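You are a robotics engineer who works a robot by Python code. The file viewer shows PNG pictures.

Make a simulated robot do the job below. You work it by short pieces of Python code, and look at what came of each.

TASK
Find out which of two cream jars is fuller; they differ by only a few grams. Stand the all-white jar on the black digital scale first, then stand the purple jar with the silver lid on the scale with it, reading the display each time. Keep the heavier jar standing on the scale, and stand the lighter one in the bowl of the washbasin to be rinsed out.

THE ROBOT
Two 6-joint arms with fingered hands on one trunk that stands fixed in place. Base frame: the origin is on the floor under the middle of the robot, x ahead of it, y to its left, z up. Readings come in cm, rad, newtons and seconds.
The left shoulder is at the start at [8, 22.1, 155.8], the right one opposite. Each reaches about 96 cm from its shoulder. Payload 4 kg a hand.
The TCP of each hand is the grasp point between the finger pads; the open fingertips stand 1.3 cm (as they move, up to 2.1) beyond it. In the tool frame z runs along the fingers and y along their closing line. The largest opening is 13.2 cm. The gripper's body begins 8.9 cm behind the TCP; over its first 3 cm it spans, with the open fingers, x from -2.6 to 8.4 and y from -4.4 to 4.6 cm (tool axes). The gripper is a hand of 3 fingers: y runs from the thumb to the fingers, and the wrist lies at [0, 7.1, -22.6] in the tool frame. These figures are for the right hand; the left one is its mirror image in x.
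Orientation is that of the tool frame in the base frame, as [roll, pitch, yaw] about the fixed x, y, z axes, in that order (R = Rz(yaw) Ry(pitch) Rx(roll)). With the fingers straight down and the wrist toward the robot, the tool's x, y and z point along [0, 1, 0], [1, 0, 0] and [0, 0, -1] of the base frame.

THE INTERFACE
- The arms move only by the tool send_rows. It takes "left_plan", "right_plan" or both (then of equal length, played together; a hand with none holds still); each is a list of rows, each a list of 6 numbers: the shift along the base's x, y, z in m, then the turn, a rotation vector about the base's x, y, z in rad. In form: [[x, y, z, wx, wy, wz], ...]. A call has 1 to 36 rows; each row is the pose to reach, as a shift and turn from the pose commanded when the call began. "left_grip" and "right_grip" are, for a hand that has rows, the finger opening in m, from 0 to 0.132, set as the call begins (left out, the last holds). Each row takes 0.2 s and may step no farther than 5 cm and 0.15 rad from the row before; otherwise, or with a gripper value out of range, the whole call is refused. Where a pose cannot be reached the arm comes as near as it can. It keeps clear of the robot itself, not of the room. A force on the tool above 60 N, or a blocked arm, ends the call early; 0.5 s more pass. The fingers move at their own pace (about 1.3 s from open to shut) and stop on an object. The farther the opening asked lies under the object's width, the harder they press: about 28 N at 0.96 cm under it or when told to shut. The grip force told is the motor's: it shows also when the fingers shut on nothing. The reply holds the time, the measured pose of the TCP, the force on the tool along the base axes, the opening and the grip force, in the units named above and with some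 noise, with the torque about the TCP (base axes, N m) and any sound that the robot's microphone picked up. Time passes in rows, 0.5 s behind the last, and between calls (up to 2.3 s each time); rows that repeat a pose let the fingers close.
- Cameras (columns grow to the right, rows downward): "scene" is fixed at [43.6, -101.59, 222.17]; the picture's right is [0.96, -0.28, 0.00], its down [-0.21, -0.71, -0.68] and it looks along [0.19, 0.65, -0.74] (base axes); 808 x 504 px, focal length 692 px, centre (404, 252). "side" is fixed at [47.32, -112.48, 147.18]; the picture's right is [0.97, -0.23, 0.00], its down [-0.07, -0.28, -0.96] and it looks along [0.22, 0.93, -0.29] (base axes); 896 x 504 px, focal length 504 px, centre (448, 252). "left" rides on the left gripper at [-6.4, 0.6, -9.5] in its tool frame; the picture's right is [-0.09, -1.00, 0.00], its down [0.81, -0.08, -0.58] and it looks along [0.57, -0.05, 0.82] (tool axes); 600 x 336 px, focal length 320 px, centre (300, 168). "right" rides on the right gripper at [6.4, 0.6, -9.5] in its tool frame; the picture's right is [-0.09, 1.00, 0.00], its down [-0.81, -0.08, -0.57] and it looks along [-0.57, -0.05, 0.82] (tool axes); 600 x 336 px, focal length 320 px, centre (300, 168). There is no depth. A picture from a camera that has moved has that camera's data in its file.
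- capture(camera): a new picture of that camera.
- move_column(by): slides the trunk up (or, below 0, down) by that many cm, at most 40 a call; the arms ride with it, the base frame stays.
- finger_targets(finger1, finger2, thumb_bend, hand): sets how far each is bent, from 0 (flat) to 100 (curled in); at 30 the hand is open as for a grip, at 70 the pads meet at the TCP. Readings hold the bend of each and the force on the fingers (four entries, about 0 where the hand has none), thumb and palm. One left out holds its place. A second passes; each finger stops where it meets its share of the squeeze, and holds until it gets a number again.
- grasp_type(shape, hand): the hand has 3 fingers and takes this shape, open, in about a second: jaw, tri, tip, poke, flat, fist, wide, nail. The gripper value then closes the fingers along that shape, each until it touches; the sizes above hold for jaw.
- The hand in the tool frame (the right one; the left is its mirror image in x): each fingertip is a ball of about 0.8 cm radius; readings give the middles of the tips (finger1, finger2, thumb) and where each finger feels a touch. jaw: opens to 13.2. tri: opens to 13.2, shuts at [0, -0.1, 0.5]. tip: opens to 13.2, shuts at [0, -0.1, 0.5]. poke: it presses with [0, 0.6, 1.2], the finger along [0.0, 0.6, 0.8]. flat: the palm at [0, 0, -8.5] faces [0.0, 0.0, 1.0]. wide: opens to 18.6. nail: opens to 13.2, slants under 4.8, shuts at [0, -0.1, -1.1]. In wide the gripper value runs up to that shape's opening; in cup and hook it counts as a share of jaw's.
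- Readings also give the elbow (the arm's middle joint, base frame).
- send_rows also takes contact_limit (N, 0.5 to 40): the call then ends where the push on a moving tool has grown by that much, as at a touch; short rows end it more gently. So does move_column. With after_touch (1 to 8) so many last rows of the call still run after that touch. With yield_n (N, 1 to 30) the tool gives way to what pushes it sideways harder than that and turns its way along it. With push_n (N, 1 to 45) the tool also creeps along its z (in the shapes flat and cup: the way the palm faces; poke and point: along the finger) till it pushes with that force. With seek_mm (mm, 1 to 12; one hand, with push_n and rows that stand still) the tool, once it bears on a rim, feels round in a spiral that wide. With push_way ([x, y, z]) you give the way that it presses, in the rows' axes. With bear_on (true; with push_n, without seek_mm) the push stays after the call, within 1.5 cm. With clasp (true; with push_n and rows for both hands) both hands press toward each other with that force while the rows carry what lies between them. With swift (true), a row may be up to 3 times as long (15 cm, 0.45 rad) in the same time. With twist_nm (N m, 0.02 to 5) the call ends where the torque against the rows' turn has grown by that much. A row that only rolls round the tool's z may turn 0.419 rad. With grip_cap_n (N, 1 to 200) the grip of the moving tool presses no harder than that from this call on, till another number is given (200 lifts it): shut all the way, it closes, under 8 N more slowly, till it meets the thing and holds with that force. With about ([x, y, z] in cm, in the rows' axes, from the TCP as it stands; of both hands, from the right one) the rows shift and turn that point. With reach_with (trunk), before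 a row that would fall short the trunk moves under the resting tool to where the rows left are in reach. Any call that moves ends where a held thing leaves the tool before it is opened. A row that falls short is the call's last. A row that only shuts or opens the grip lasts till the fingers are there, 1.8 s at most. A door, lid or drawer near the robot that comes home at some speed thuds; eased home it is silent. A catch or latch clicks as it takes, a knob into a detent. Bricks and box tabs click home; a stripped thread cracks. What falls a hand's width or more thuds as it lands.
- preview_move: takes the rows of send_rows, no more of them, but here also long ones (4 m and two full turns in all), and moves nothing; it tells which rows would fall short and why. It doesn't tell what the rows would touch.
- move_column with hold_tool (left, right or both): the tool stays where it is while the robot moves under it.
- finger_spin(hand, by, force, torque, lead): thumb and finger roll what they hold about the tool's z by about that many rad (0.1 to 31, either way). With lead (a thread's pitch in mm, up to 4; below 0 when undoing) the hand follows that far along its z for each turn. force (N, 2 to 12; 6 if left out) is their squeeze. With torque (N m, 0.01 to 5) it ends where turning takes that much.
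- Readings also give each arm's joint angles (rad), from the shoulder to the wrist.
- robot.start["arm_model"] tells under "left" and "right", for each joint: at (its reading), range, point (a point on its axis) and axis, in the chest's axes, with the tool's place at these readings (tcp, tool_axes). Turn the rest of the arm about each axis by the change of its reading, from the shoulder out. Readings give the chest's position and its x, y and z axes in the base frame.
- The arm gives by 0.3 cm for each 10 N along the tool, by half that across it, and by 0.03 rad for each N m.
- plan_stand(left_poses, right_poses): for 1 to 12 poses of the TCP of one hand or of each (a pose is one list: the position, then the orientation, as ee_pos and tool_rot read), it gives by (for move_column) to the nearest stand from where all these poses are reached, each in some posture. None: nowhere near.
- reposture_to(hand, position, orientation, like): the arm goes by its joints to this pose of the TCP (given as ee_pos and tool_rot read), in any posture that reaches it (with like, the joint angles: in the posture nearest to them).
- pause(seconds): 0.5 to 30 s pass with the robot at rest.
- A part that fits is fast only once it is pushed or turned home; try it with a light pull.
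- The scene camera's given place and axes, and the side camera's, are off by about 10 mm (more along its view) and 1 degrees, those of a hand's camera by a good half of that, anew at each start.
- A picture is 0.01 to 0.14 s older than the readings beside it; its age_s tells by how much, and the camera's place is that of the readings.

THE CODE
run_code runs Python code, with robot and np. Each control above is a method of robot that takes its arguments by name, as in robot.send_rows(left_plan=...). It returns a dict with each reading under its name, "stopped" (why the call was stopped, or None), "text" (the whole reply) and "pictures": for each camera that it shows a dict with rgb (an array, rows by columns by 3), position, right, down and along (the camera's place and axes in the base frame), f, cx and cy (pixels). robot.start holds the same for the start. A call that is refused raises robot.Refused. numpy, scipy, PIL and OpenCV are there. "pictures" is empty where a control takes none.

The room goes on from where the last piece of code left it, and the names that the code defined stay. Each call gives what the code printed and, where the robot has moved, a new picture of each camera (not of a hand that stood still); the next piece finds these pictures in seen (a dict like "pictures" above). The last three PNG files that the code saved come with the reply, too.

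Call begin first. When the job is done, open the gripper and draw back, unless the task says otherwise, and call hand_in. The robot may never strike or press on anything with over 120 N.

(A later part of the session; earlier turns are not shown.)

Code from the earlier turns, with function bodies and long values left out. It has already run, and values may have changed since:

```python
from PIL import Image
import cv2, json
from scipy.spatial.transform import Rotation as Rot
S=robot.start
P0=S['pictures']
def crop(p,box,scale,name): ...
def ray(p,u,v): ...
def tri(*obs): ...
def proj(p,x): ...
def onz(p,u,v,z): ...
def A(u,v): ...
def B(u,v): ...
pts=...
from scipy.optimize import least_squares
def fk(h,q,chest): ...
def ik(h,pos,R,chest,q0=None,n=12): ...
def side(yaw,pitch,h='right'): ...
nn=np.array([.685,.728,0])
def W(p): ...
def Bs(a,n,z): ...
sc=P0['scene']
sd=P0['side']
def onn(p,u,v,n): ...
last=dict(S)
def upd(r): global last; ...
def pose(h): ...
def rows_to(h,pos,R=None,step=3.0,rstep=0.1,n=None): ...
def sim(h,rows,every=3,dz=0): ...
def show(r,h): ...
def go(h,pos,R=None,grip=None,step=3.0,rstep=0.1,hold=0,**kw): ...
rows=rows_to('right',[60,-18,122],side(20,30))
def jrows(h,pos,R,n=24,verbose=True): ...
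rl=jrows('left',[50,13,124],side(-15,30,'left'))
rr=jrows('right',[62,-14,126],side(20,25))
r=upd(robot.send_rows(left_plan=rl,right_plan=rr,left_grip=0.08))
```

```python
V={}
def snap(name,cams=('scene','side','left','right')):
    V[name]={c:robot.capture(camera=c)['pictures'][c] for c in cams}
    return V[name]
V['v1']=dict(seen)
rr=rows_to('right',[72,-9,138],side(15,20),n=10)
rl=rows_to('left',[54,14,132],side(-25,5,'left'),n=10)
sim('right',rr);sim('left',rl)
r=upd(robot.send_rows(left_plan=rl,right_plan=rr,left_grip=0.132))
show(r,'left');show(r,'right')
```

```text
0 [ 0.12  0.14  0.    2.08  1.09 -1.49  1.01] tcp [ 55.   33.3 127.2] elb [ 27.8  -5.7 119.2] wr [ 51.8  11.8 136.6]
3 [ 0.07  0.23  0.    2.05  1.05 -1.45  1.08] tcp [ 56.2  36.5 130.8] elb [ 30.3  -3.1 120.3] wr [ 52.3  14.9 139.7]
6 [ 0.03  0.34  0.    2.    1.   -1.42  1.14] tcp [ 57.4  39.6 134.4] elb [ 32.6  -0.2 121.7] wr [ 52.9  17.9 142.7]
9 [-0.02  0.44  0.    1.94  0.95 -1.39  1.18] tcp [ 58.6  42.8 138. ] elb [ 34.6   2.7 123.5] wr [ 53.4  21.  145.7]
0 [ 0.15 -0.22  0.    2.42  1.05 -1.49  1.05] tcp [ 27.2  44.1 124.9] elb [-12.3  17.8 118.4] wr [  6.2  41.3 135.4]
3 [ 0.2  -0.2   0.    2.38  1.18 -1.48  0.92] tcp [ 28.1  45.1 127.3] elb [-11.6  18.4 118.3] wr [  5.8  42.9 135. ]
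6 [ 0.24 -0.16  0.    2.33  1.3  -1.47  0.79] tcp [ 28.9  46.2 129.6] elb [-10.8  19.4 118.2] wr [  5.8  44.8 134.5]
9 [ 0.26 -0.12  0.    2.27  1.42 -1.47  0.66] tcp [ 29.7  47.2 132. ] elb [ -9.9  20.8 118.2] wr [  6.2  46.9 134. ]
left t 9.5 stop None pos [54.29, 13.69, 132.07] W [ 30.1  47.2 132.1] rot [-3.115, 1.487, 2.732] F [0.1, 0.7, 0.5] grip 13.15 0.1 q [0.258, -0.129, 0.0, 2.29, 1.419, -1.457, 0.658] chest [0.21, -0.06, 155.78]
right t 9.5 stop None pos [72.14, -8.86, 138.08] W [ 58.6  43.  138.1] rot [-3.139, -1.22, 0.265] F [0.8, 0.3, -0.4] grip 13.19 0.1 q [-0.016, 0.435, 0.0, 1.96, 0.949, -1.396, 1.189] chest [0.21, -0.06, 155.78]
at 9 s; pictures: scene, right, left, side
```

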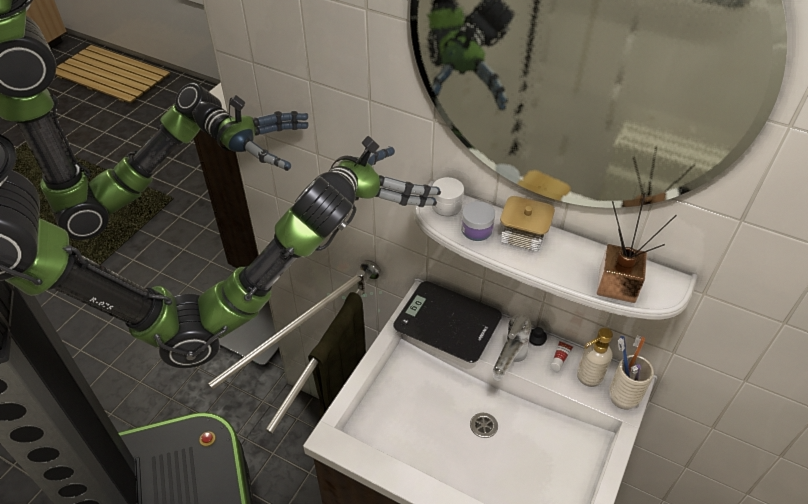

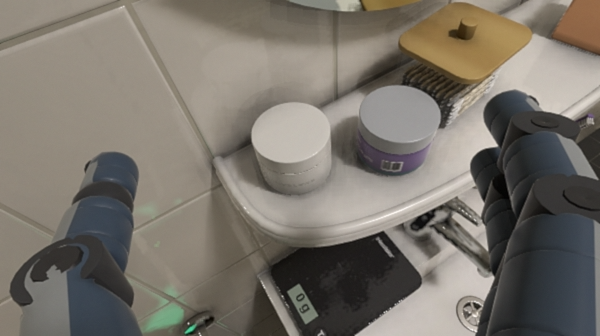

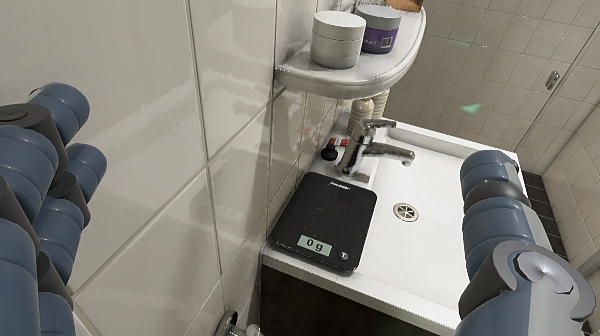

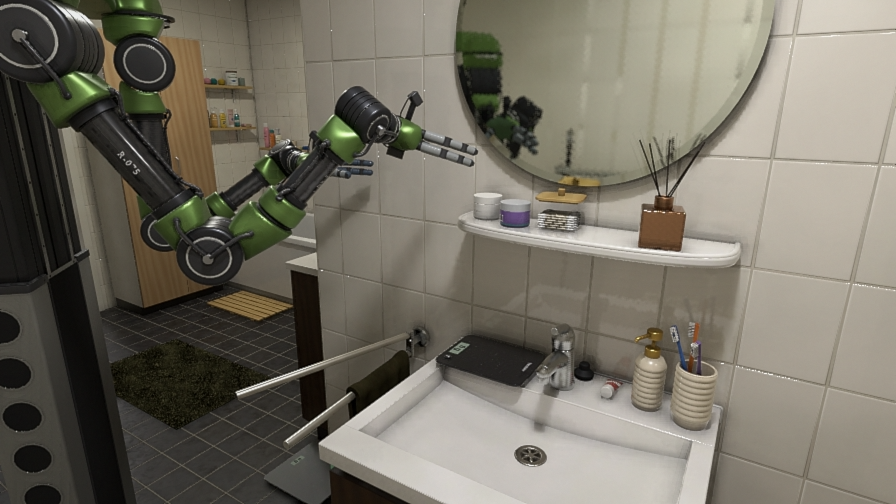

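```python
V['v2']=dict(seen); L2=dict(last)
crop(seen['right'],(200,0,540,260),4,'a.png')
crop(seen['left'],(260,0,440,110),7,'b.png')
crop(seen['side'],(400,80,600,250),6,'c.png')
```

```text
at 9 s; pictures: a.png, b.png, c.png
```

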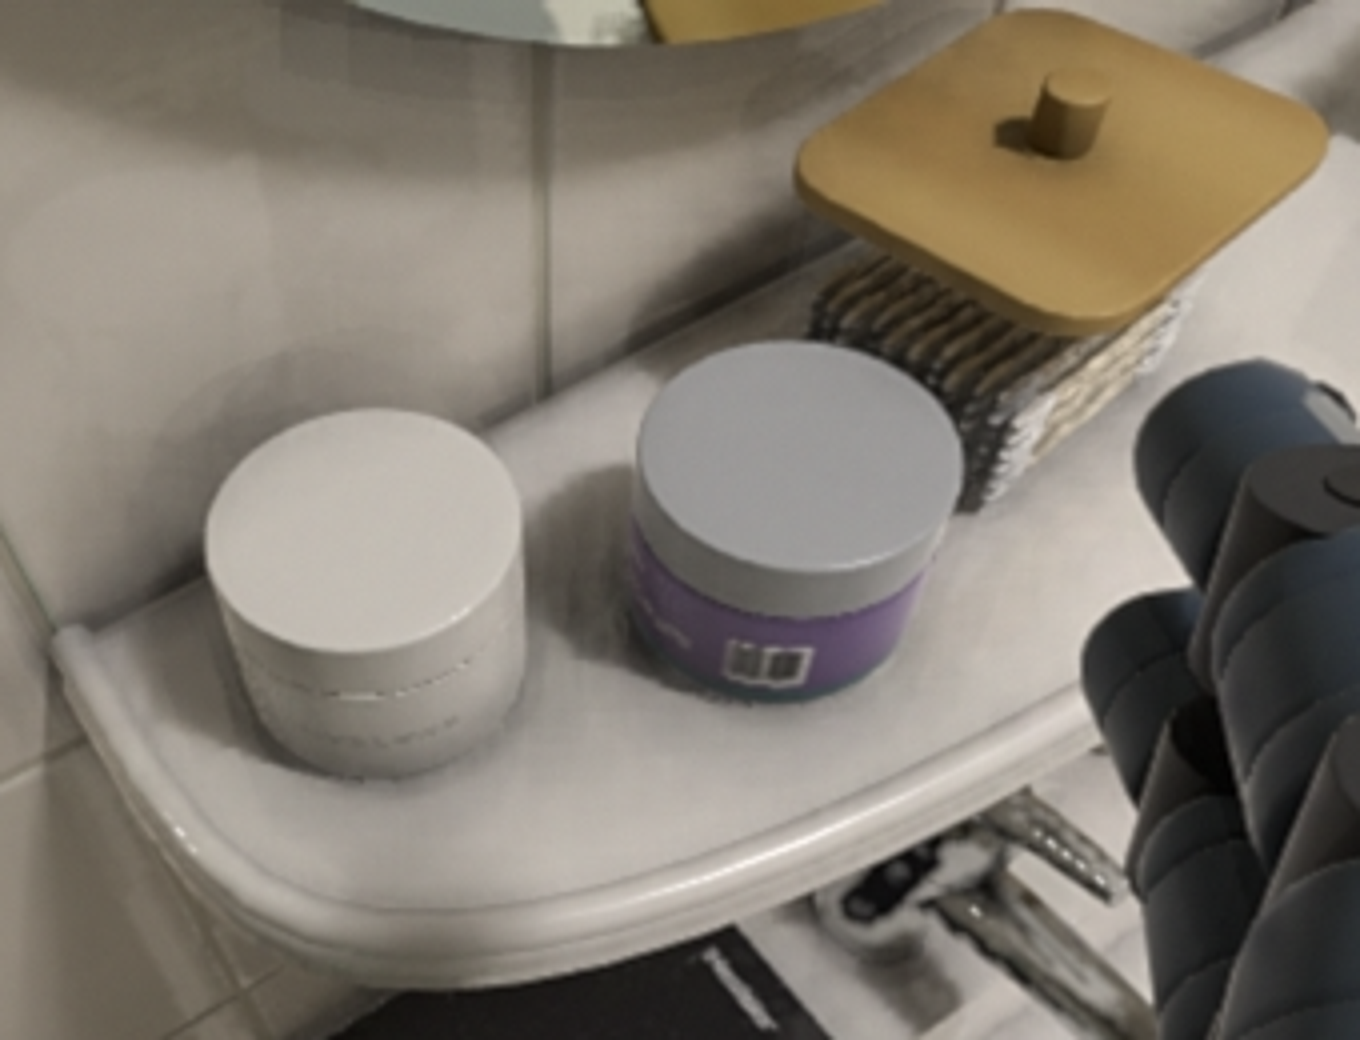

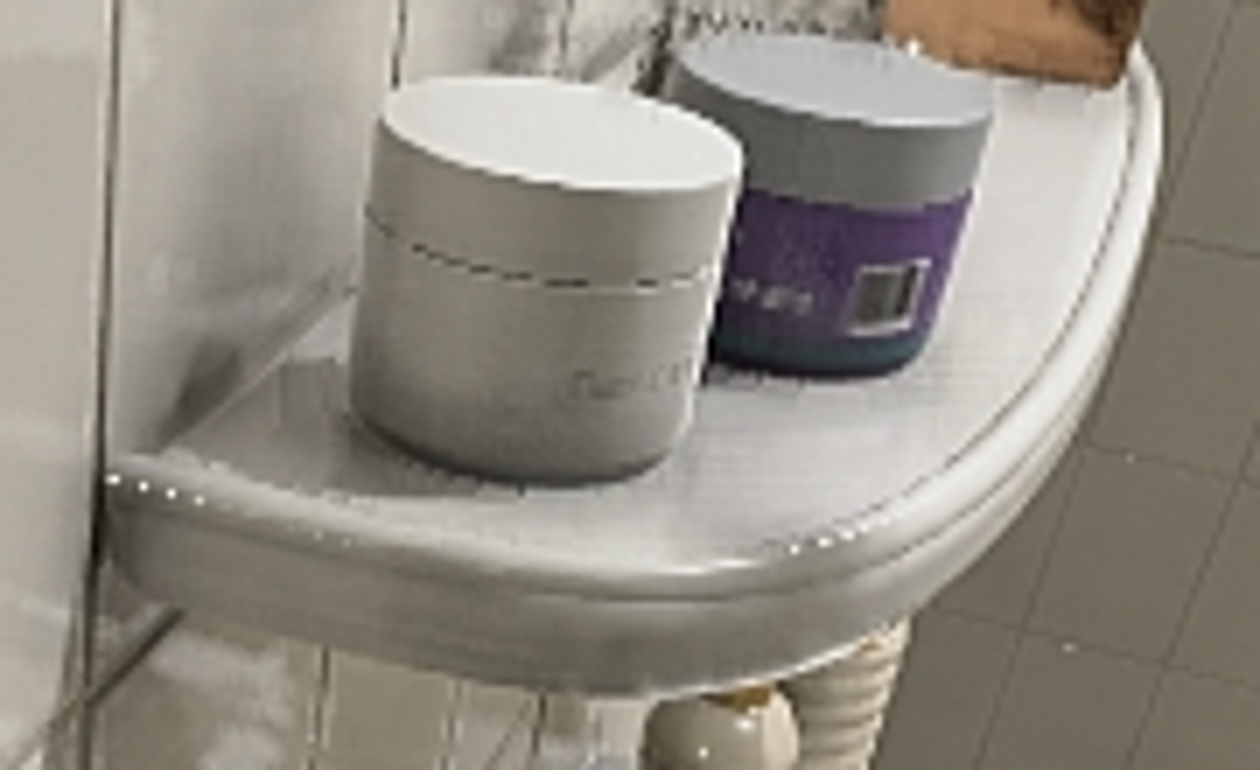

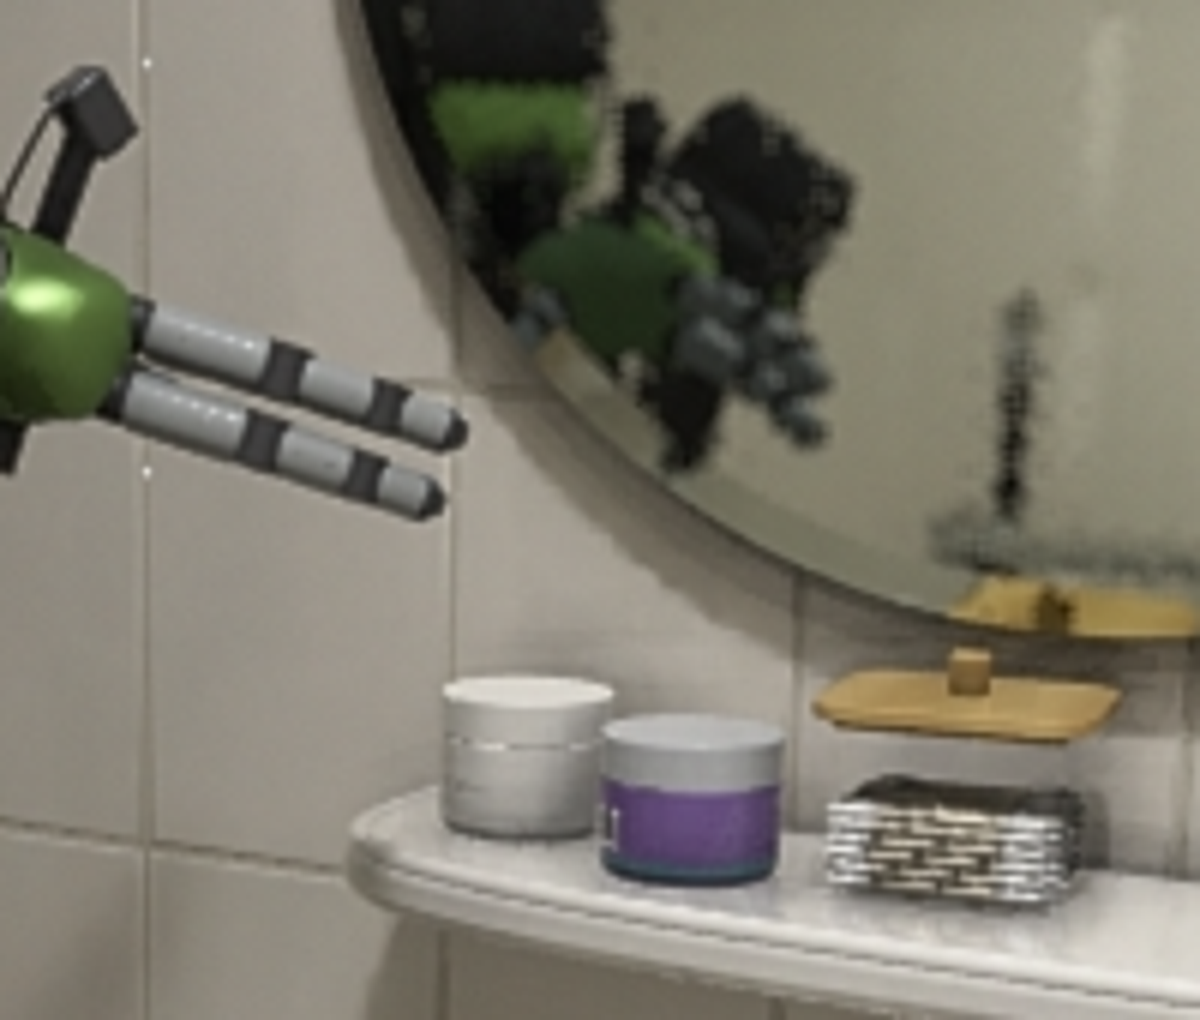

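```python
def mosaic(items,name,cols=2):
    ims=[]
    for p,box,s in items:
        im=Image.fromarray(p['rgb']).crop(box);ims.append(im.resize((int(im.width*s),int(im.height*s)),Image.BICUBIC))
    w=max(i.width for i in ims);h=max(i.height for i in ims)
    M=Image.new('RGB',(w*cols,h*((len(ims)+cols-1)//cols)))
    for k,i in enumerate(ims): M.paste(i,((k%cols)*w,(k//cols)*h))
    M.save(name)
crop(V['v1']['right'],(240,90,500,250),5,'a.png')
mosaic([(V['v1']['left'],(290,0,490,140),4),(V['v2']['left'],(250,150,450,290),4),(V['v2']['right'],(260,216,500,336),3),(V['v2']['scene'],(380,270,540,382),5)],'b.png')
mosaic([(V['v1']['scene'],(230,120,430,300),4),(V['v2']['scene'],(250,90,450,270),4),(V['v1']['side'],(350,170,450,260),8),(V['v2']['side'],(430,320,550,400),6)],'c.png')
```

```text
at 9 s; pictures: a.png, b.png, c.png
```

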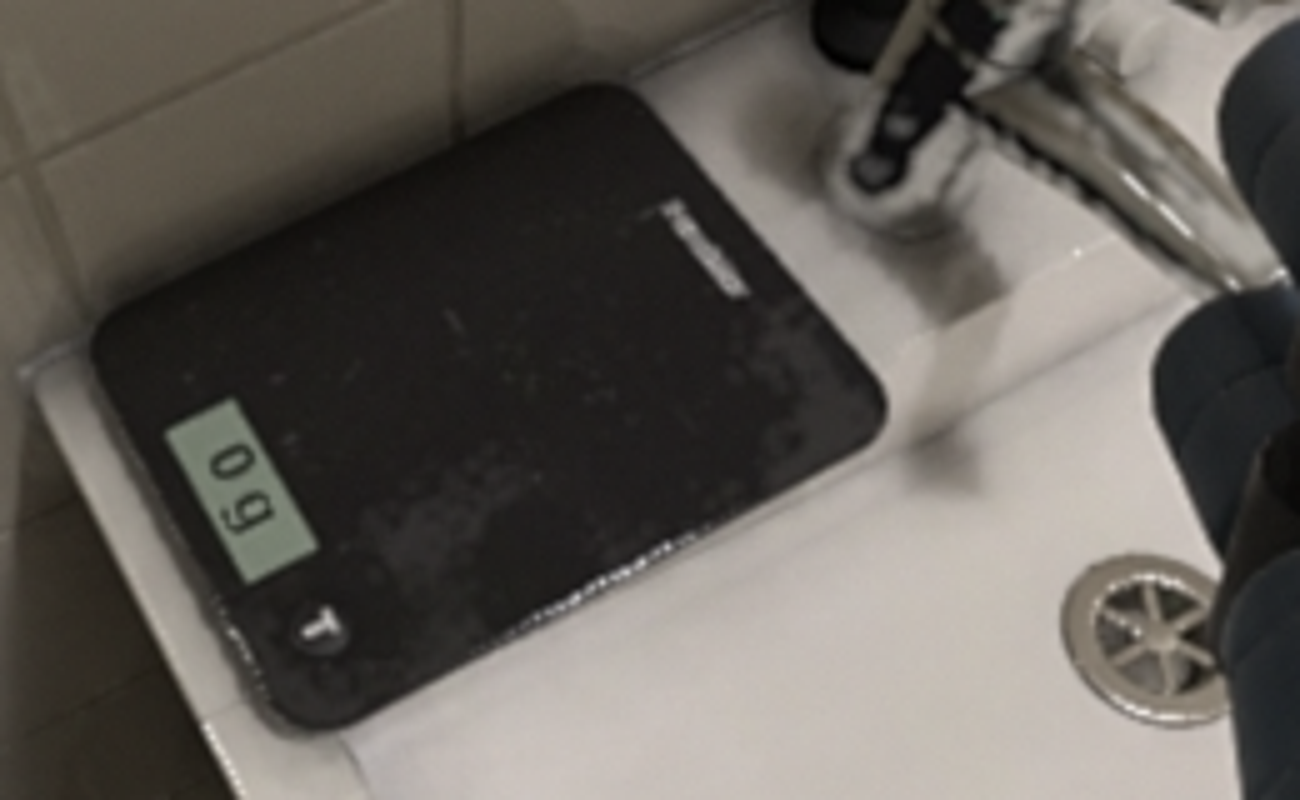

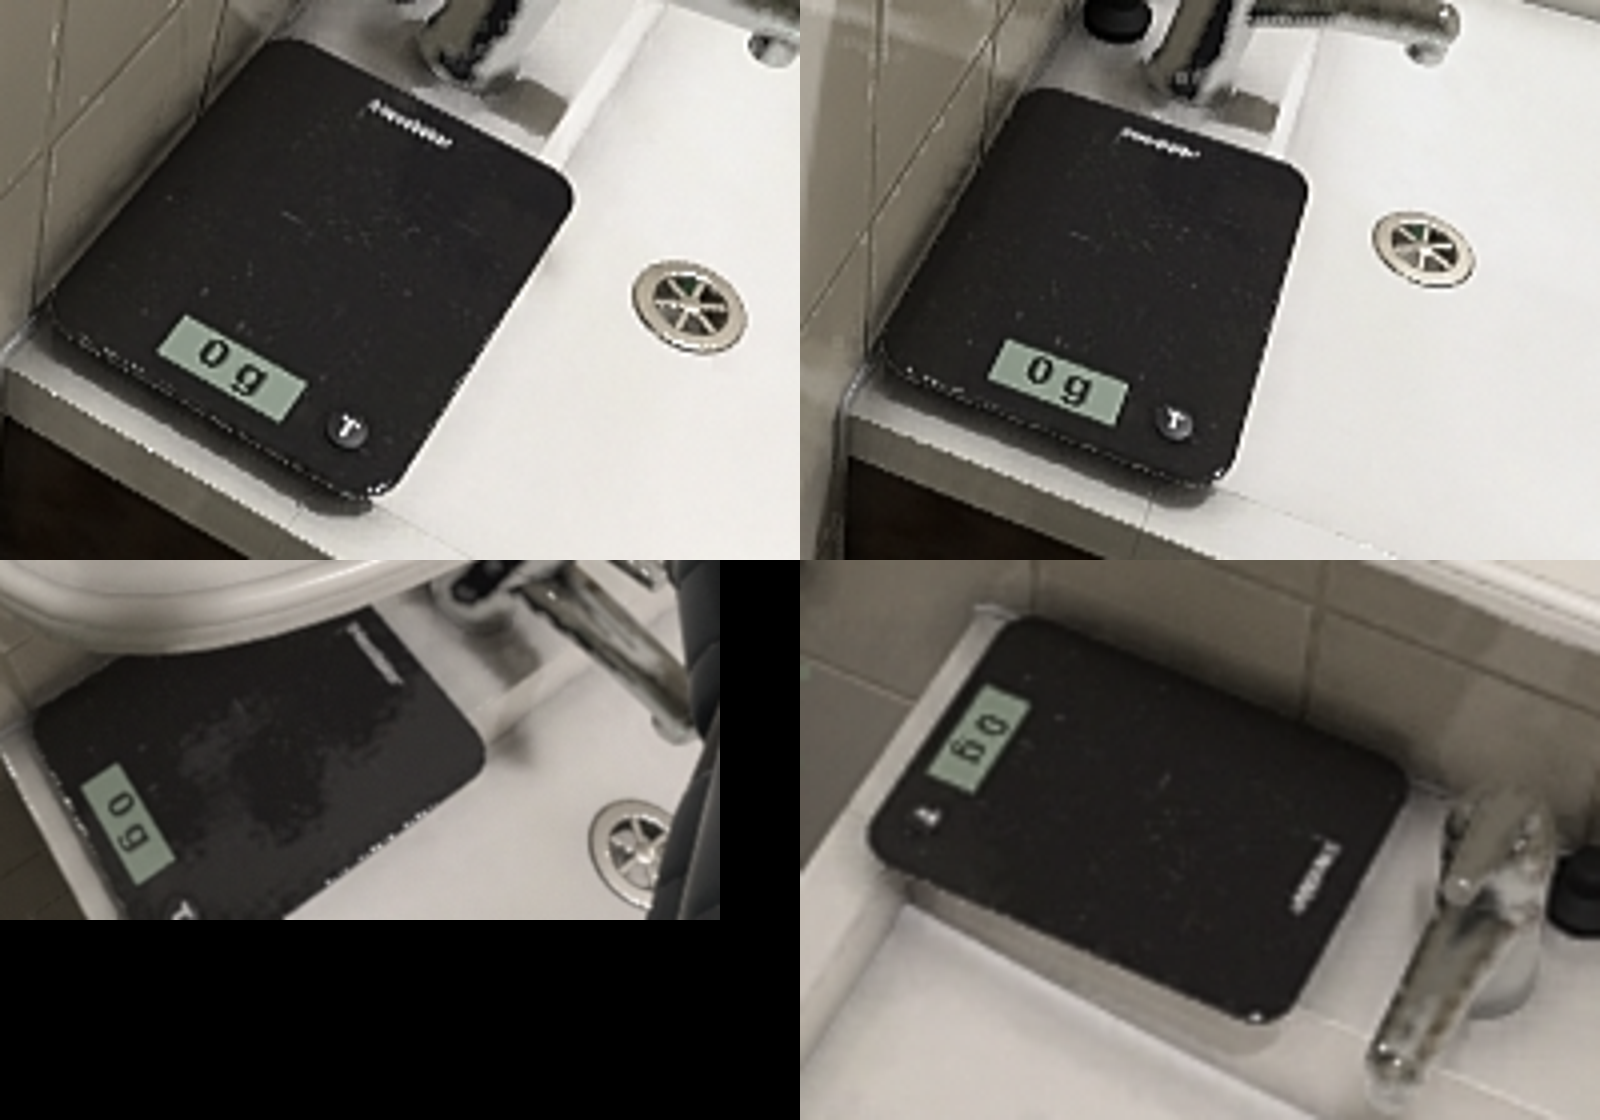

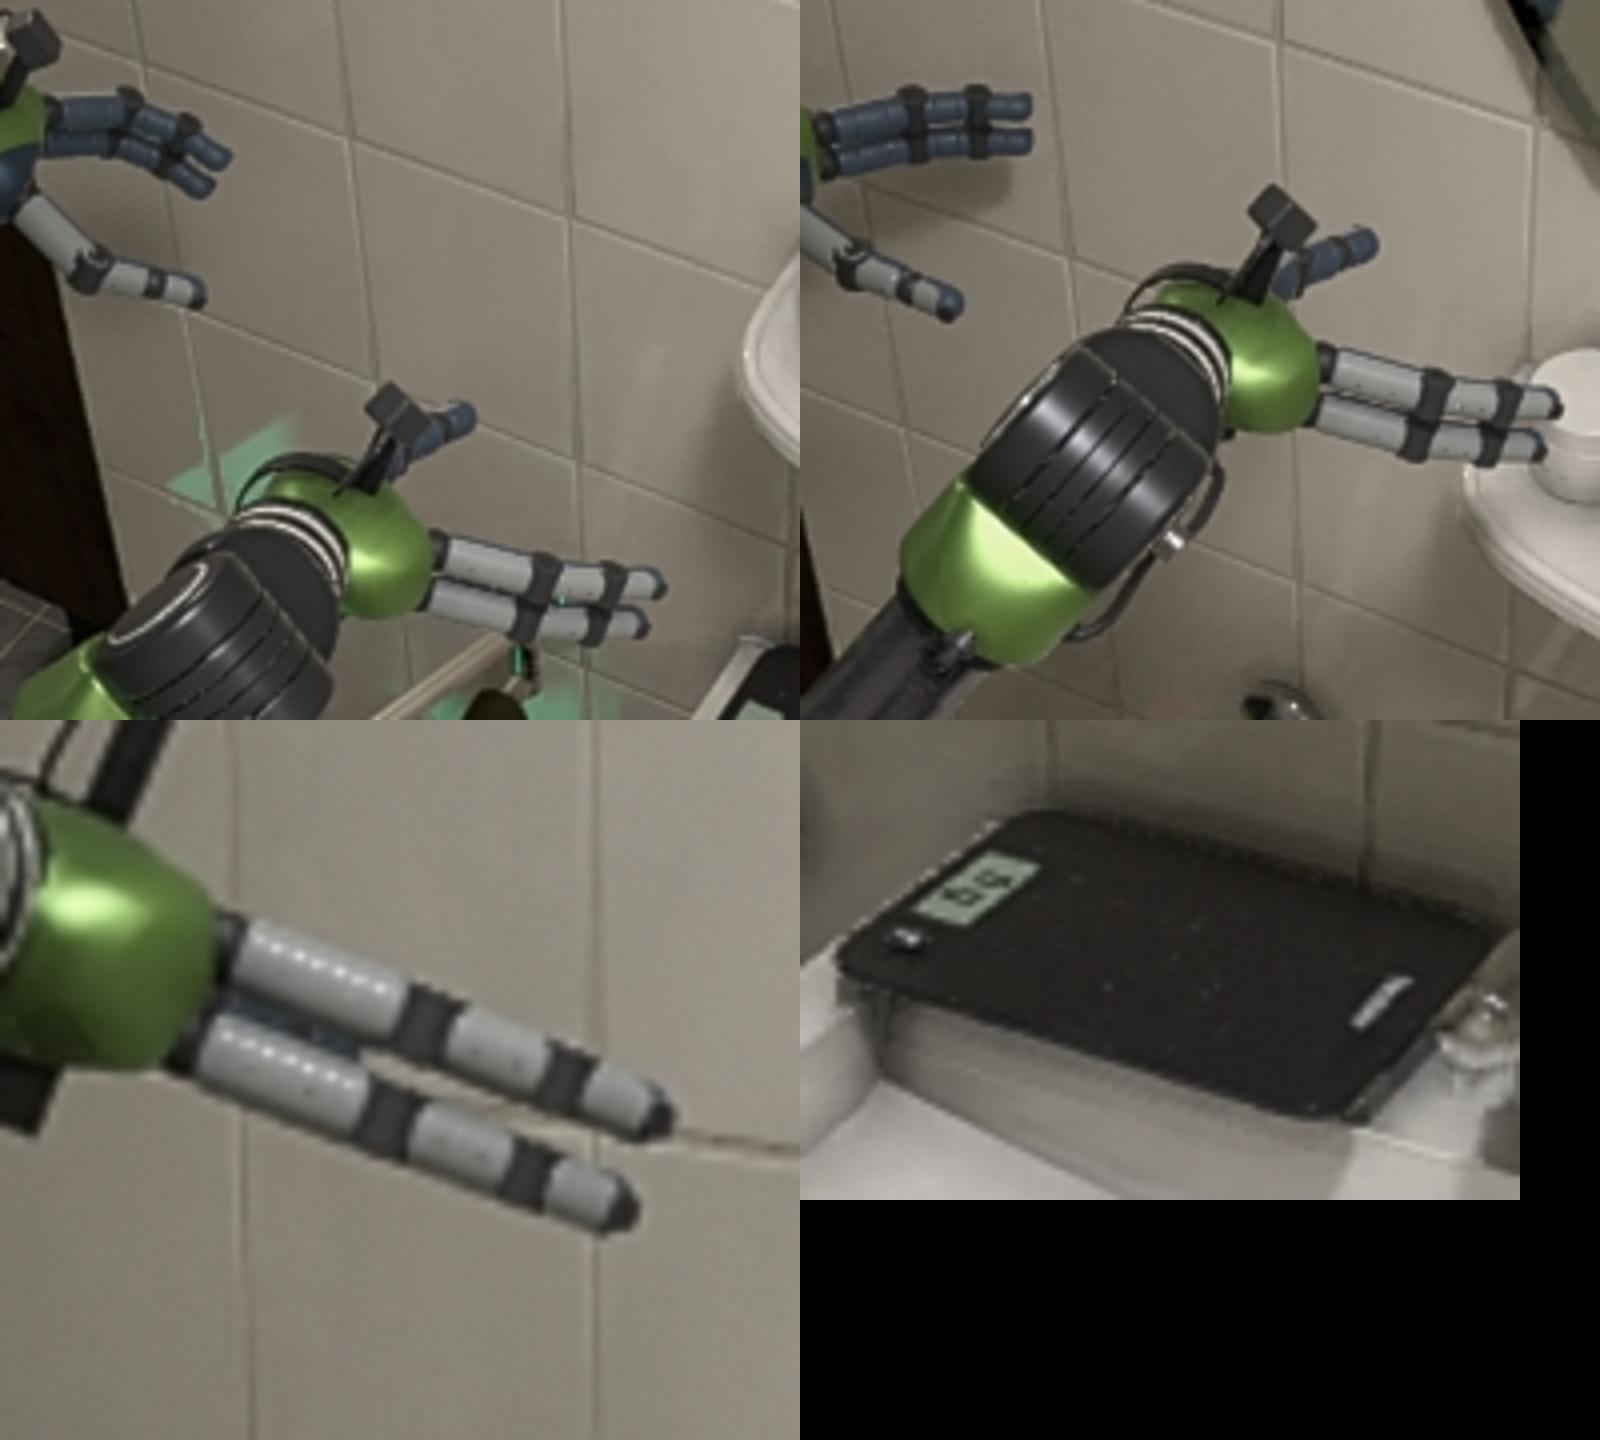

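```python
def tipsw(pos,rot,tips):
    R=Rot.from_euler('xyz',rot).as_matrix();return [np.array(pos)+R@np.array(t) for t in tips]
obs=[];known={}
def add(name,cam,p,u,v,s=0.7): obs.append((name,cam,p,u,v,s))
def addc(view,cam,org,sc_,off,d,s=0.7):
    for k,(u,v) in d.items(): add(k,cam,V[view][cam],org[0]+(u-off[0])/sc_,org[1]+(v-off[1])/sc_,s)
V['v0']=P0
addc('v1','right',(240,90),5,(0,0),{'d1':(165,431),'d2':(235,398),'d3':(318,548),'d4':(247,585),'T':(320,625),'logo':(705,248),'drain':(1158,637)})
addc('v1','left',(290,0),4,(0,0),{'d1':(157,353),'d2':(186,315),'d3':(307,381),'d4':(283,422),'T':(348,426),'logo':(410,124),'drain':(689,305)})
addc('v2','left',(250,150),4,(800,0),{'d1':(989,377),'d2':(1004,340),'d3':(1130,384),'d4':(1118,425),'T':(1175,420),'logo':(1160,144),'drain':(1424,248)})
addc('v2','right',(260,216),3,(0,560),{'d1':(80,786),'d2':(118,763),'d3':(175,860),'d4':(136,885),'logo':(375,654),'drain':(643,853)})
addc('v2','scene',(380,270),5,(800,560),{'d1':(988,684),'d2':(1031,702),'d3':(970,795),'d4':(927,774),'T':(927,816),'logo':(1315,877)})
addc('v2','side',(430,320),6,(800,720),{'d1':(990,851),'d2':(1040,863),'d3':(967,926),'d4':(915,911),'T':(907,936),'logo':(1382,1002)})
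add('drain','scene',sc,484,425);add('drain','side',sd,530.5,455.5)
addc('v2','right',(200,0),4,(0,0),{'white':(364,526),'purple':(799,451),'knob':(1076,87)},1.0)
addc('v2','left',(260,0),7,(0,0),{'white':(562,130),'purple':(832,80)},1.0)
addc('v2','side',(400,80),6,(0,0),{'white':(528,690),'purple':(692,733),'knob':(970,652)})
addc('v0','scene',(390,150),4,(0,0),{'white':(232,153),'purple':(355,250),'knob':(553,232)})
t1r=tipsw([61.87,-13.9,126.03],[-3.134,-1.132,0.337],S['right_fingertips'])
t1l=tipsw([49.62,13.4,124.16],[-3.138,1.042,2.883],[[-1.24,4.85,0.58],[1.21,4.81,0.64],[-0.03,-4.92,0.46]])
t2r=tipsw(L2['right_ee_pos'],L2['right_tool_rot'],L2['right_fingertips'])
t2l=tipsw(L2['left_ee_pos'],L2['left_tool_rot'],L2['left_fingertips'])
t0r=tipsw(S['right_ee_pos'],S['right_tool_rot'],S['right_fingertips'])
t0l=tipsw(S['left_ee_pos'],S['left_tool_rot'],S['left_fingertips'])
for n_,t in [('1r',t1r),('1l',t1l),('2r',t2r),('2l',t2l),('0r',t0r),('0l',t0l)]:
    for i in range(3): known[n_+str(i)]=t[i]
addc('v1','scene',(230,120),4,(0,0),{'1r0':(650,583),'1r1':(634,624),'1r2':(459,417),'1l0':(217,156),'1l1':(200,184),'1l2':(191,291)},1.0)
addc('v2','scene',(250,90),4,(800,0),{'2r0':(1545,403),'2r1':(1531,446),'2r2':(1362,244),'2l0':(1018,105),'2l1':(1018,141),'2l2':(947,303)},1.0)
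addc('v1','side',(350,170),8,(0,720),{'1r0':(645,1111),'1r1':(608,1203)},1.0)
addc('v2','side',(400,80),6,(0,0),{'2r0':(444,428),'2r1':(421,497)},1.0)
addc('v0','side',(320,230),5,(0,0),{'0r2':(243,789),'0r1':(615,761),'0l2':(160,470)},1.0)
addc('v0','scene',(270,200),5,(0,0),{'0r1':(681,868),'0l2':(156,402)},1.0)
cams=['scene','side','left','right']
def corr(p,x):
    M=np.array([p['right'],p['down'],p['along']]).T
    M2=M@Rot.from_rotvec(x[3:]).as_matrix()
    q=dict(p);q['position']=np.array(p['position'])+M@x[:3];q['right'],q['down'],q['along']=M2.T
    return q
def BA():
    global CAL,PT
    names=sorted({o[0] for o in obs if o[0] not in known})
    x0=np.r_[np.zeros(24),np.concatenate([tri(*[(o[2],o[3],o[4]) for o in obs if o[0]==n])[0] for n in names])]
    sig=np.concatenate([[.7,.7,1.2,.012,.012,.012]]*2+[[.4,.4,.5,.008,.008,.008]]*2)
    def f(x):
        res=list(x[:24]/sig)
        for n,c,p,u,v,s in obs:
            X=known[n] if n in known else x[24+3*names.index(n):27+3*names.index(n)]
            i=cams.index(c);res+=list((proj(corr(p,x[6*i:6*i+6]),X)-[u,v])/s)
        return np.array(res)
    r=least_squares(f,x0,loss='soft_l1')
    CAL={c:r.x[6*i:6*i+6] for i,c in enumerate(cams)}
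    PT={n:r.x[24+3*i:27+3*i] for i,n in enumerate(names)}
    e=f(r.x)[24:].reshape(-1,2)
    print('rms',np.sqrt((e**2).mean()),[(o[0],o[1],ee.round(1)) for o,ee in zip(obs,e) if np.abs(ee).max()>2])
    for c in cams:print(c,CAL[c])
    for n in names:print(n,PT[n].round(2),W(PT[n]))
BA()
def C(c,view=None): return corr((seen if view is None else V[view])[c],CAL[c])
```

```text
rms 0.4323436494284109 []
scene [-1.386 -0.215 -0.575 -0.004  0.012  0.002]
side [-0.433 -0.438  0.676  0.007 -0.    -0.009]
left [ 0.33   0.223  0.434 -0.001 -0.001 -0.001]
right [-0.204 -0.076 -0.372 -0.002 -0.003 -0.001]
T [72.16 -7.64 90.87] [57.8 43.9 90.9]
d1 [77.32 -0.7  90.64] [56.8 52.5 90.6]
d2 [79.05 -2.44 90.65] [59.2 52.4 90.6]
d3 [74.73 -6.76 90.58] [59.  46.3 90.6]
d4 [72.97 -5.06 90.63] [56.6 46.3 90.6]
drain [ 82.69 -33.93  81.68] [83.4 31.9 81.7]
knob [ 93.23 -17.54 131.4 ] [ 79.9  51.1 131.4]
logo [ 88.52 -16.2   90.74] [75.5 48.8 90.7]
purple [ 85.2  -12.95 128.03] [ 70.9  48.9 128. ]
white [ 81.71  -4.64 128.19] [ 62.7  52.6 128.2]
at 9 s; pictures: none, as the robot has not moved
```

```python
sc=C('scene','v0');sd=C('side','v0')
def A(u,v): return (sc,390+u/4,150+v/4)
def B(u,v): return (sd,420+u/4,150+v/4)
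for k,(a,b) in pts.items():
    x,e=tri(A(*a),B(*b));print(k,x,W(x),e)
for k,a,b in [('basin fl',(305,446),(320,444)),('bowl fl',(336,428),(357,429)),('bar tip',(212,384),(238,394)),('bar2 tip',(271,430),(287,442)),('bar root',(368,271),(420,337))]:
    x,e=tri((sc,*a),(sd,*b));print(k,x,W(x),e)
r2=C('right','v2');l2=C('left','v2')
def Rr(u,v):return (r2,200+u/4,v/4)
def Ll(u,v):return (l2,260+u/7,v/7)
x,e=tri(Rr(70,635),Ll(118,468),A(168,132));print('shelf rim at wall',x,W(x),e)
print('white rim',[np.linalg.norm(onz(*Rr(u,v),128.19)[:2]-PT['white'][:2]).round(2) for u,v in [(207,540),(522,520),(365,408),(355,652)]])
print('purple rim',[np.linalg.norm(onz(*Rr(u,v),128.03)[:2]-PT['purple'][:2]).round(2) for u,v in [(638,440),(962,465),(790,340),(815,572)]])
print('lid of box',[W(onz(*Rr(u,v),130.0)) for u,v in [(797,165),(1085,320),(1328,130),(1045,8)]])
def overlay(p,curves,box,s,name):
    im=np.array(Image.fromarray(p['rgb']).crop(box).resize((int((box[2]-box[0])*s),int((box[3]-box[1])*s)),Image.BICUBIC))
    for cv,col in curves:
        for X in cv:
            u=(proj(p,X)-box[:2])*s
            cv2.circle(im,(int(u[0]),int(u[1])),2,col,-1)
    Image.fromarray(im).save(name)
def circ(c,r,z,n=48): return [np.array([c[0]+r*np.cos(t),c[1]+r*np.sin(t),z]) for t in np.linspace(0,2*np.pi,n,endpoint=False)]
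cur=[(circ(PT['white'],3.1,128.19),(255,0,0)),(circ(PT['white'],3.1,122.9),(0,160,0)),(circ(PT['purple'],3.15,128.03),(255,0,0)),(circ(PT['purple'],3.15,122.9),(0,160,0))]
overlay(r2,cur,(200,0,540,260),4,'a.png');overlay(l2,cur,(260,0,440,110),7,'b.png');overlay(sd,cur,(440,170,600,250),7,'c.png')
```

```text
white top [ 81.68  -4.81 128.25] [ 62.8  52.4 128.2] [0.01, 0.01]
purple top [ 85.16 -12.99 128.09] [ 70.9  48.9 128.1] [0.01, 0.01]
gold knob [ 93.26 -17.5  131.27] [ 79.9  51.1 131.3] [0.04, 0.04]
diff neck [105.11 -33.86 132.17] [ 99.7  47.4 132.2] [0.09, 0.09]
diff bl [100.45 -35.11 123.47] [ 97.2  43.2 123.5] [0.04, 0.04]
diff br [106.28 -38.83 123.48] [104.   44.5 123.5] [0.02, 0.02]
scale logo [ 88.49 -16.23  90.73] [75.5 48.8 90.7] [0.03, 0.03]
scale fr [ 84.07 -22.66  90.16] [76.7 41.1 90.2] [0.29, 0.29]
scale br [ 94.77 -11.74  90.4 ] [77.  56.4 90.4] [0.04, 0.04]
scale bl [80.33  3.12 90.25] [56.3 57.3 90.2] [0.1, 0.1]
plug [100.8  -19.52  92.18] [86.8 54.8 92.2] [0.06, 0.06]
tube [100.82 -29.35  90.59] [93.5 47.7 90.6] [0.0, 0.0]
soap [108.09 -32.53 105.26] [101.   50.4 105.3] [0.05, 0.05]
spout [ 85.37 -30.98  98.19] [83.4 35.9 98.2] [0.01, 0.01]
basin br [122.28 -37.36  89.12] [114.6  56.6  89.1] [0.08, 0.08]
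tile [102.35 -16.73  98.24] [86.  57.9 98.2] [0.09, 0.09]
tile2 [91.53 -6.92 98.74] [71.4 57.7 98.7] [0.02, 0.02]
tile3 [81.14  3.61 98.52] [56.6 58.2 98.5] [0.04, 0.04]
basin fl [ 43.04 -31.08  88.76] [52.6  6.9 88.8] [0.07, 0.07]
bowl fl [ 49.93 -29.43  89.71] [56.5 12.8 89.7] [0.25, 0.25]
bar tip [ 26.14 -10.44  88.7 ] [26.2 10.3 88.7] [0.11, 0.11]
bar2 tip [ 36.58 -22.9   84.29] [42.3  8.4 84.3] [0.19, 0.19]
bar root [69.06 14.37 85.69] [40.4 57.8 85.7] [0.35, 0.35]
shelf rim at wall [ 81.3    3.41 122.9 ] [ 56.9  58.2 122.9] [0.13, 0.05, 0.18]
white rim [np.float64(3.25), np.float64(3.16), np.float64(3.41), np.float64(3.13)]
purple rim [np.float64(3.25), np.float64(3.19), np.float64(3.41), np.float64(3.14)]
lid of box [array([ 75.3,  54.2, 130. ]), array([ 76.,  47., 130.]), array([ 84.6,  47.9, 130. ]), array([ 84.1,  55. , 130. ])]
at 9 s; pictures: a.png, b.png, c.png
```

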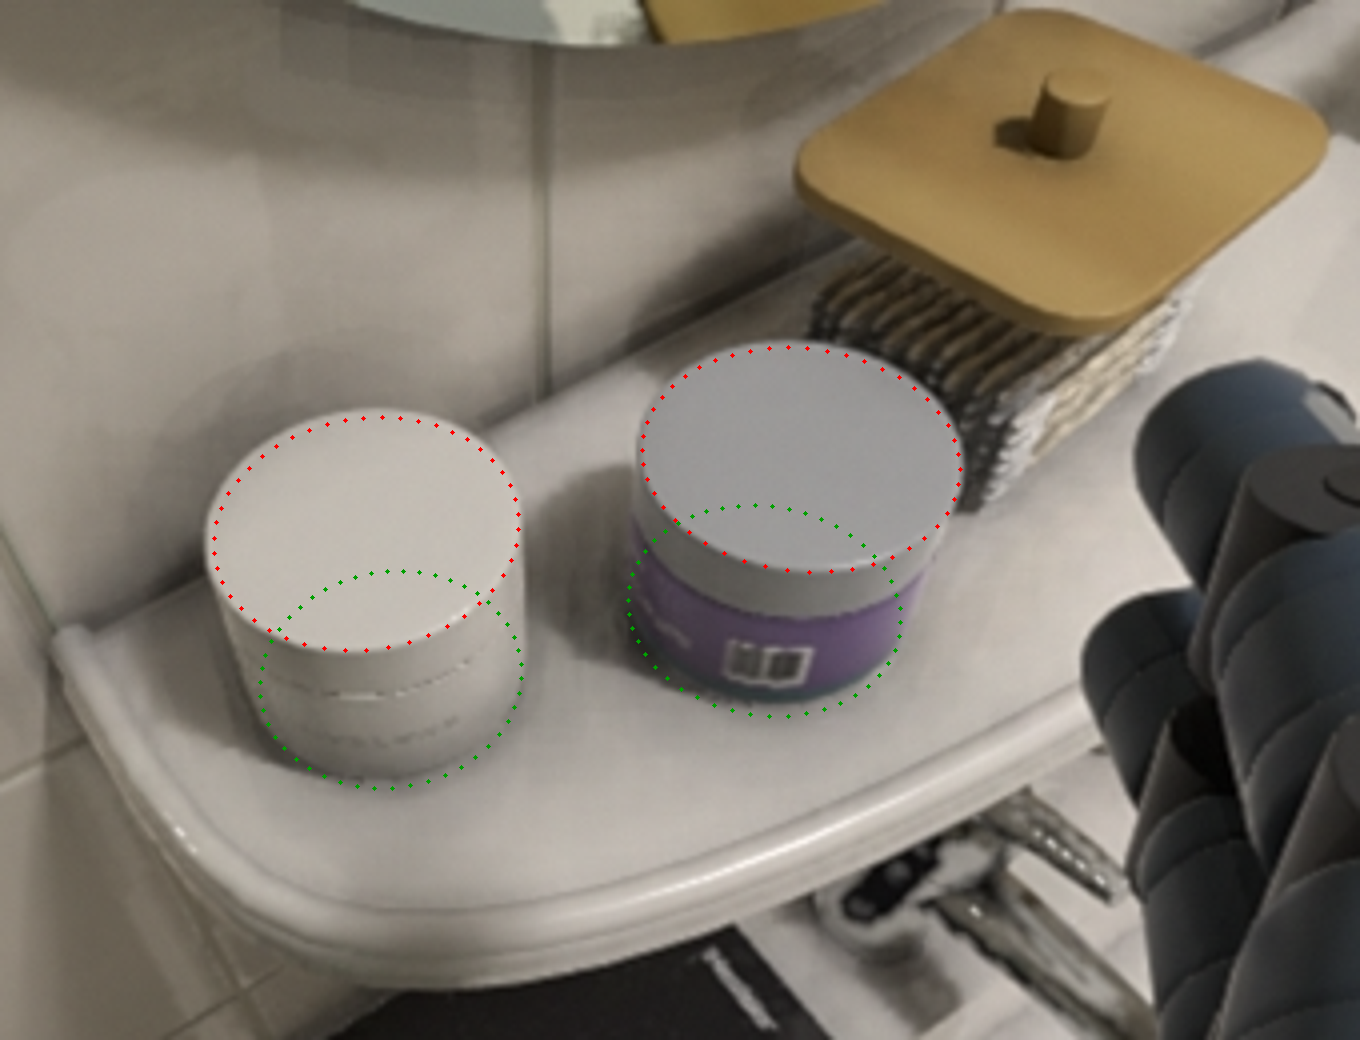

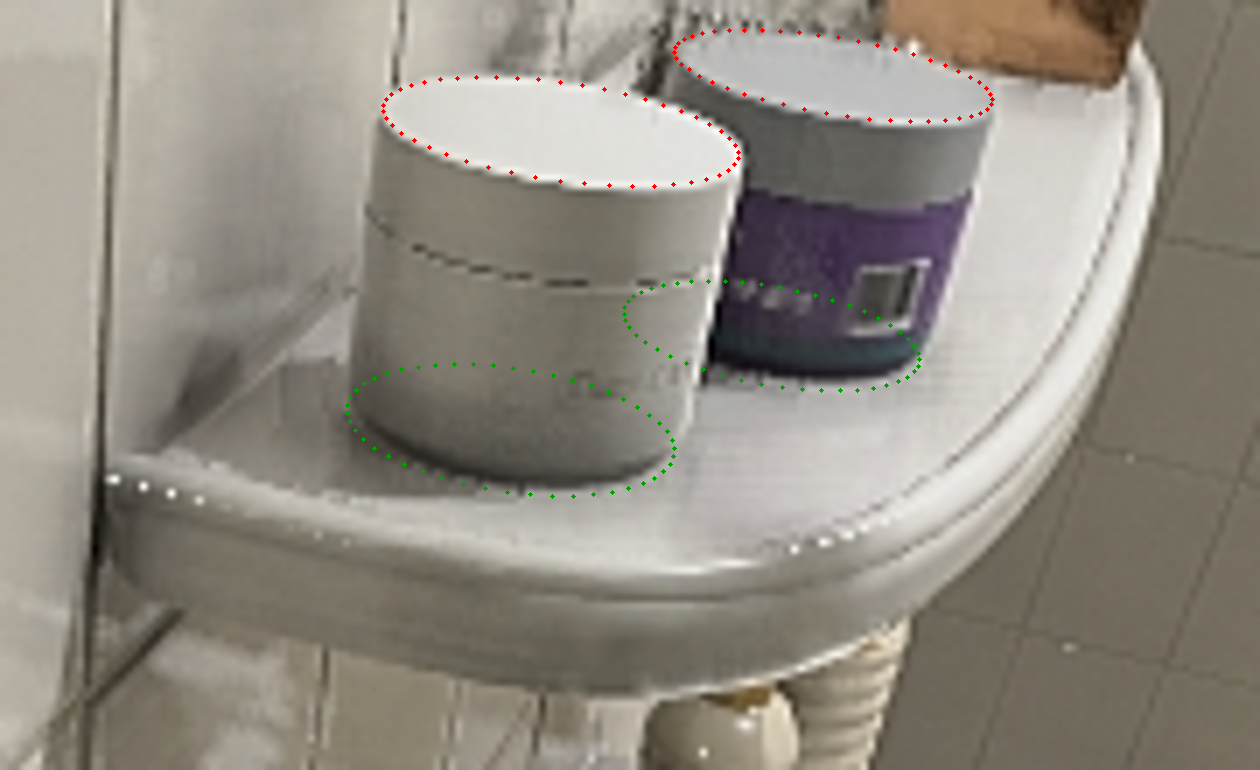

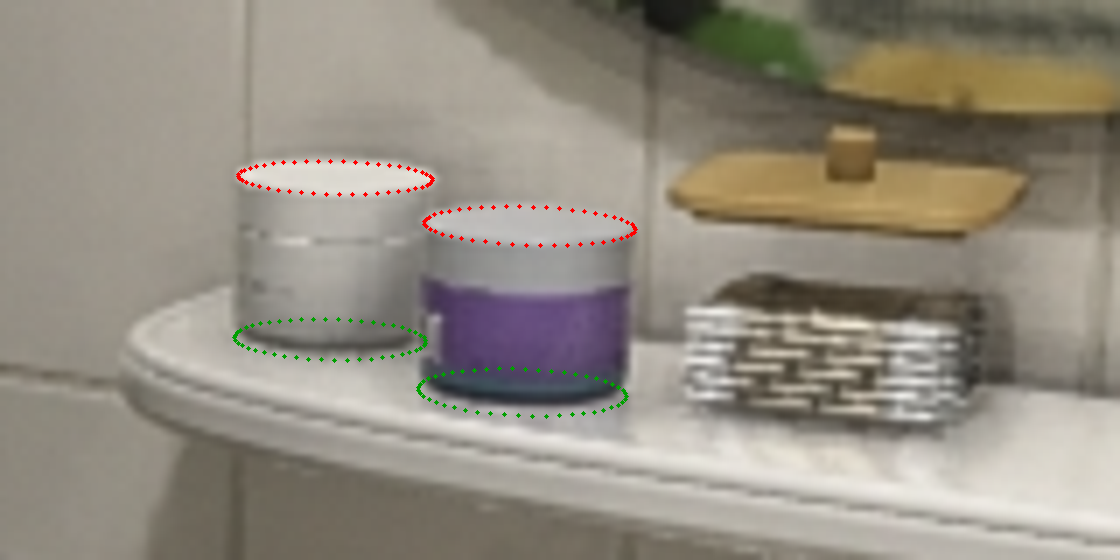

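```python
Rw=side(-8,28)
Jw=np.array([81.76,-4.60,125.7])
Gw=Jw-0.45*Rw[:,2]
pre=Gw-7*Rw[:,2]
print(Gw,pre)
rows=rows_to('right',pre,Rw);sim('right',rows)
print(robot.preview_move(right_plan=rows)['text'])
r=go('right',pre,Rw,grip=0.078,step=2,rstep=0.06,hold=2)
print(r['right_fingertips'])
```

```text
[ 81.367  -4.545 125.911] [ 75.246  -3.685 129.198]
0 [-0.07  0.43  0.    1.92  0.84 -1.31  1.24] tcp [ 58.3  44.1 136.3] elb [ 33.5   3.1 123.2] wr [ 51.7  23.  144.6]
3 [-0.24  0.41  0.    1.82  0.48 -1.09  1.48] tcp [ 57.6  47.7 131. ] elb [ 30.7   4.7 122.9] wr [ 46.6  29.3 141. ]
4 [-0.29  0.42  0.    1.76  0.36 -1.03  1.59] tcp [ 57.3  48.9 129.2] elb [ 30.1   5.5 123.2] wr [ 45.1  31.6 139.8]
every row is in reach
right fingertips at the last pose, as now bent (base frame): [[75.1, -11.3, 130.1], [73.9, -11.2, 128.0], [76.5, 3.5, 129.0]]
right t 11.7 stop None pos [75.19, -3.96, 129.17] W [ 57.5  48.6 129.2] rot [3.13, -1.086, -0.129] F [-0.2, -0.2, 0.8] grip 7.72 0.0 q [-0.293, 0.405, 0.0, 1.792, 0.353, -1.042, 1.588] chest [0.2, -0.02, 155.78]
[[1.19, 4.72, 0.55], [-1.22, 4.61, 0.52], [-0.01, -4.85, 0.37]]
at 12 s; pictures: scene, right, side
```

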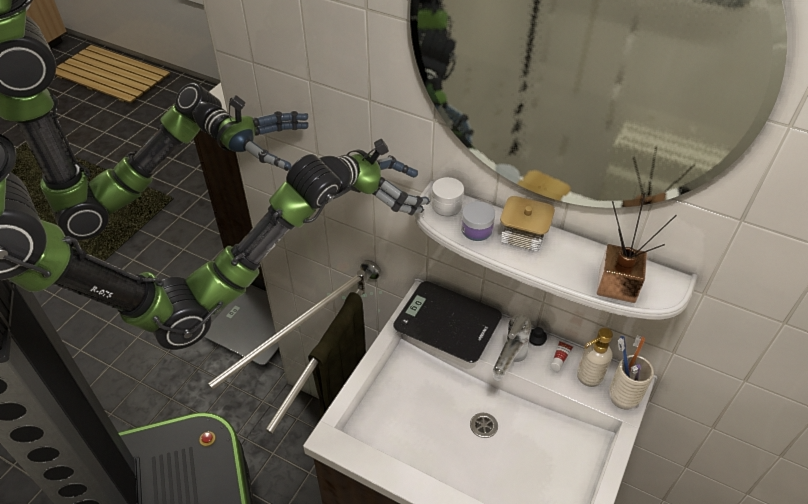

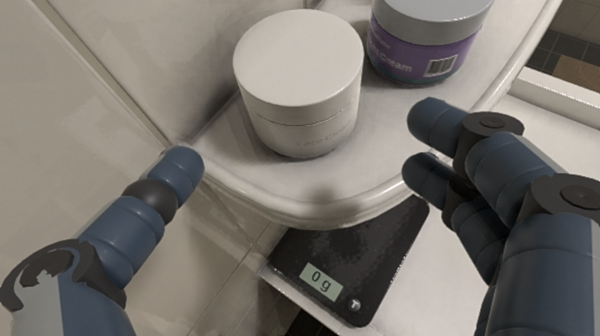

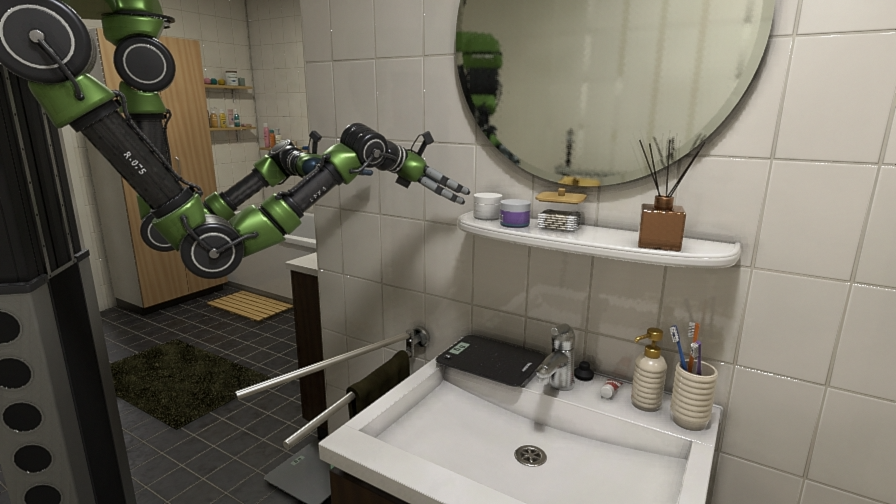

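```python
V['v3']=dict(seen);V['v3']['left']=robot.capture(camera='left')['pictures']['left']
Jp=np.array([85.24,-12.92,125.6])
cur=[(circ(Jw,3.2,128.15),(255,0,0)),(circ(Jw,3.2,123.2),(0,160,0)),(circ(Jp,3.2,128.03),(255,0,0)),(circ(Jp,3.2,123.2),(0,160,0))]
p,R=pose('right')
cur.append(([p+R@np.array(t) for t in last['right_fingertips']],(255,255,0)))
cur.append(([p+R@(np.array(t)+[0,0,k]) for t in last['right_fingertips'] for k in range(1,8)],(0,255,255)))
overlay(C('right','v3'),cur,(140,0,520,240),3.5,'a.png')
overlay(C('left','v3'),cur,(220,0,520,168),4,'b.png')
```

```text
at 12 s; pictures: a.png, b.png
```

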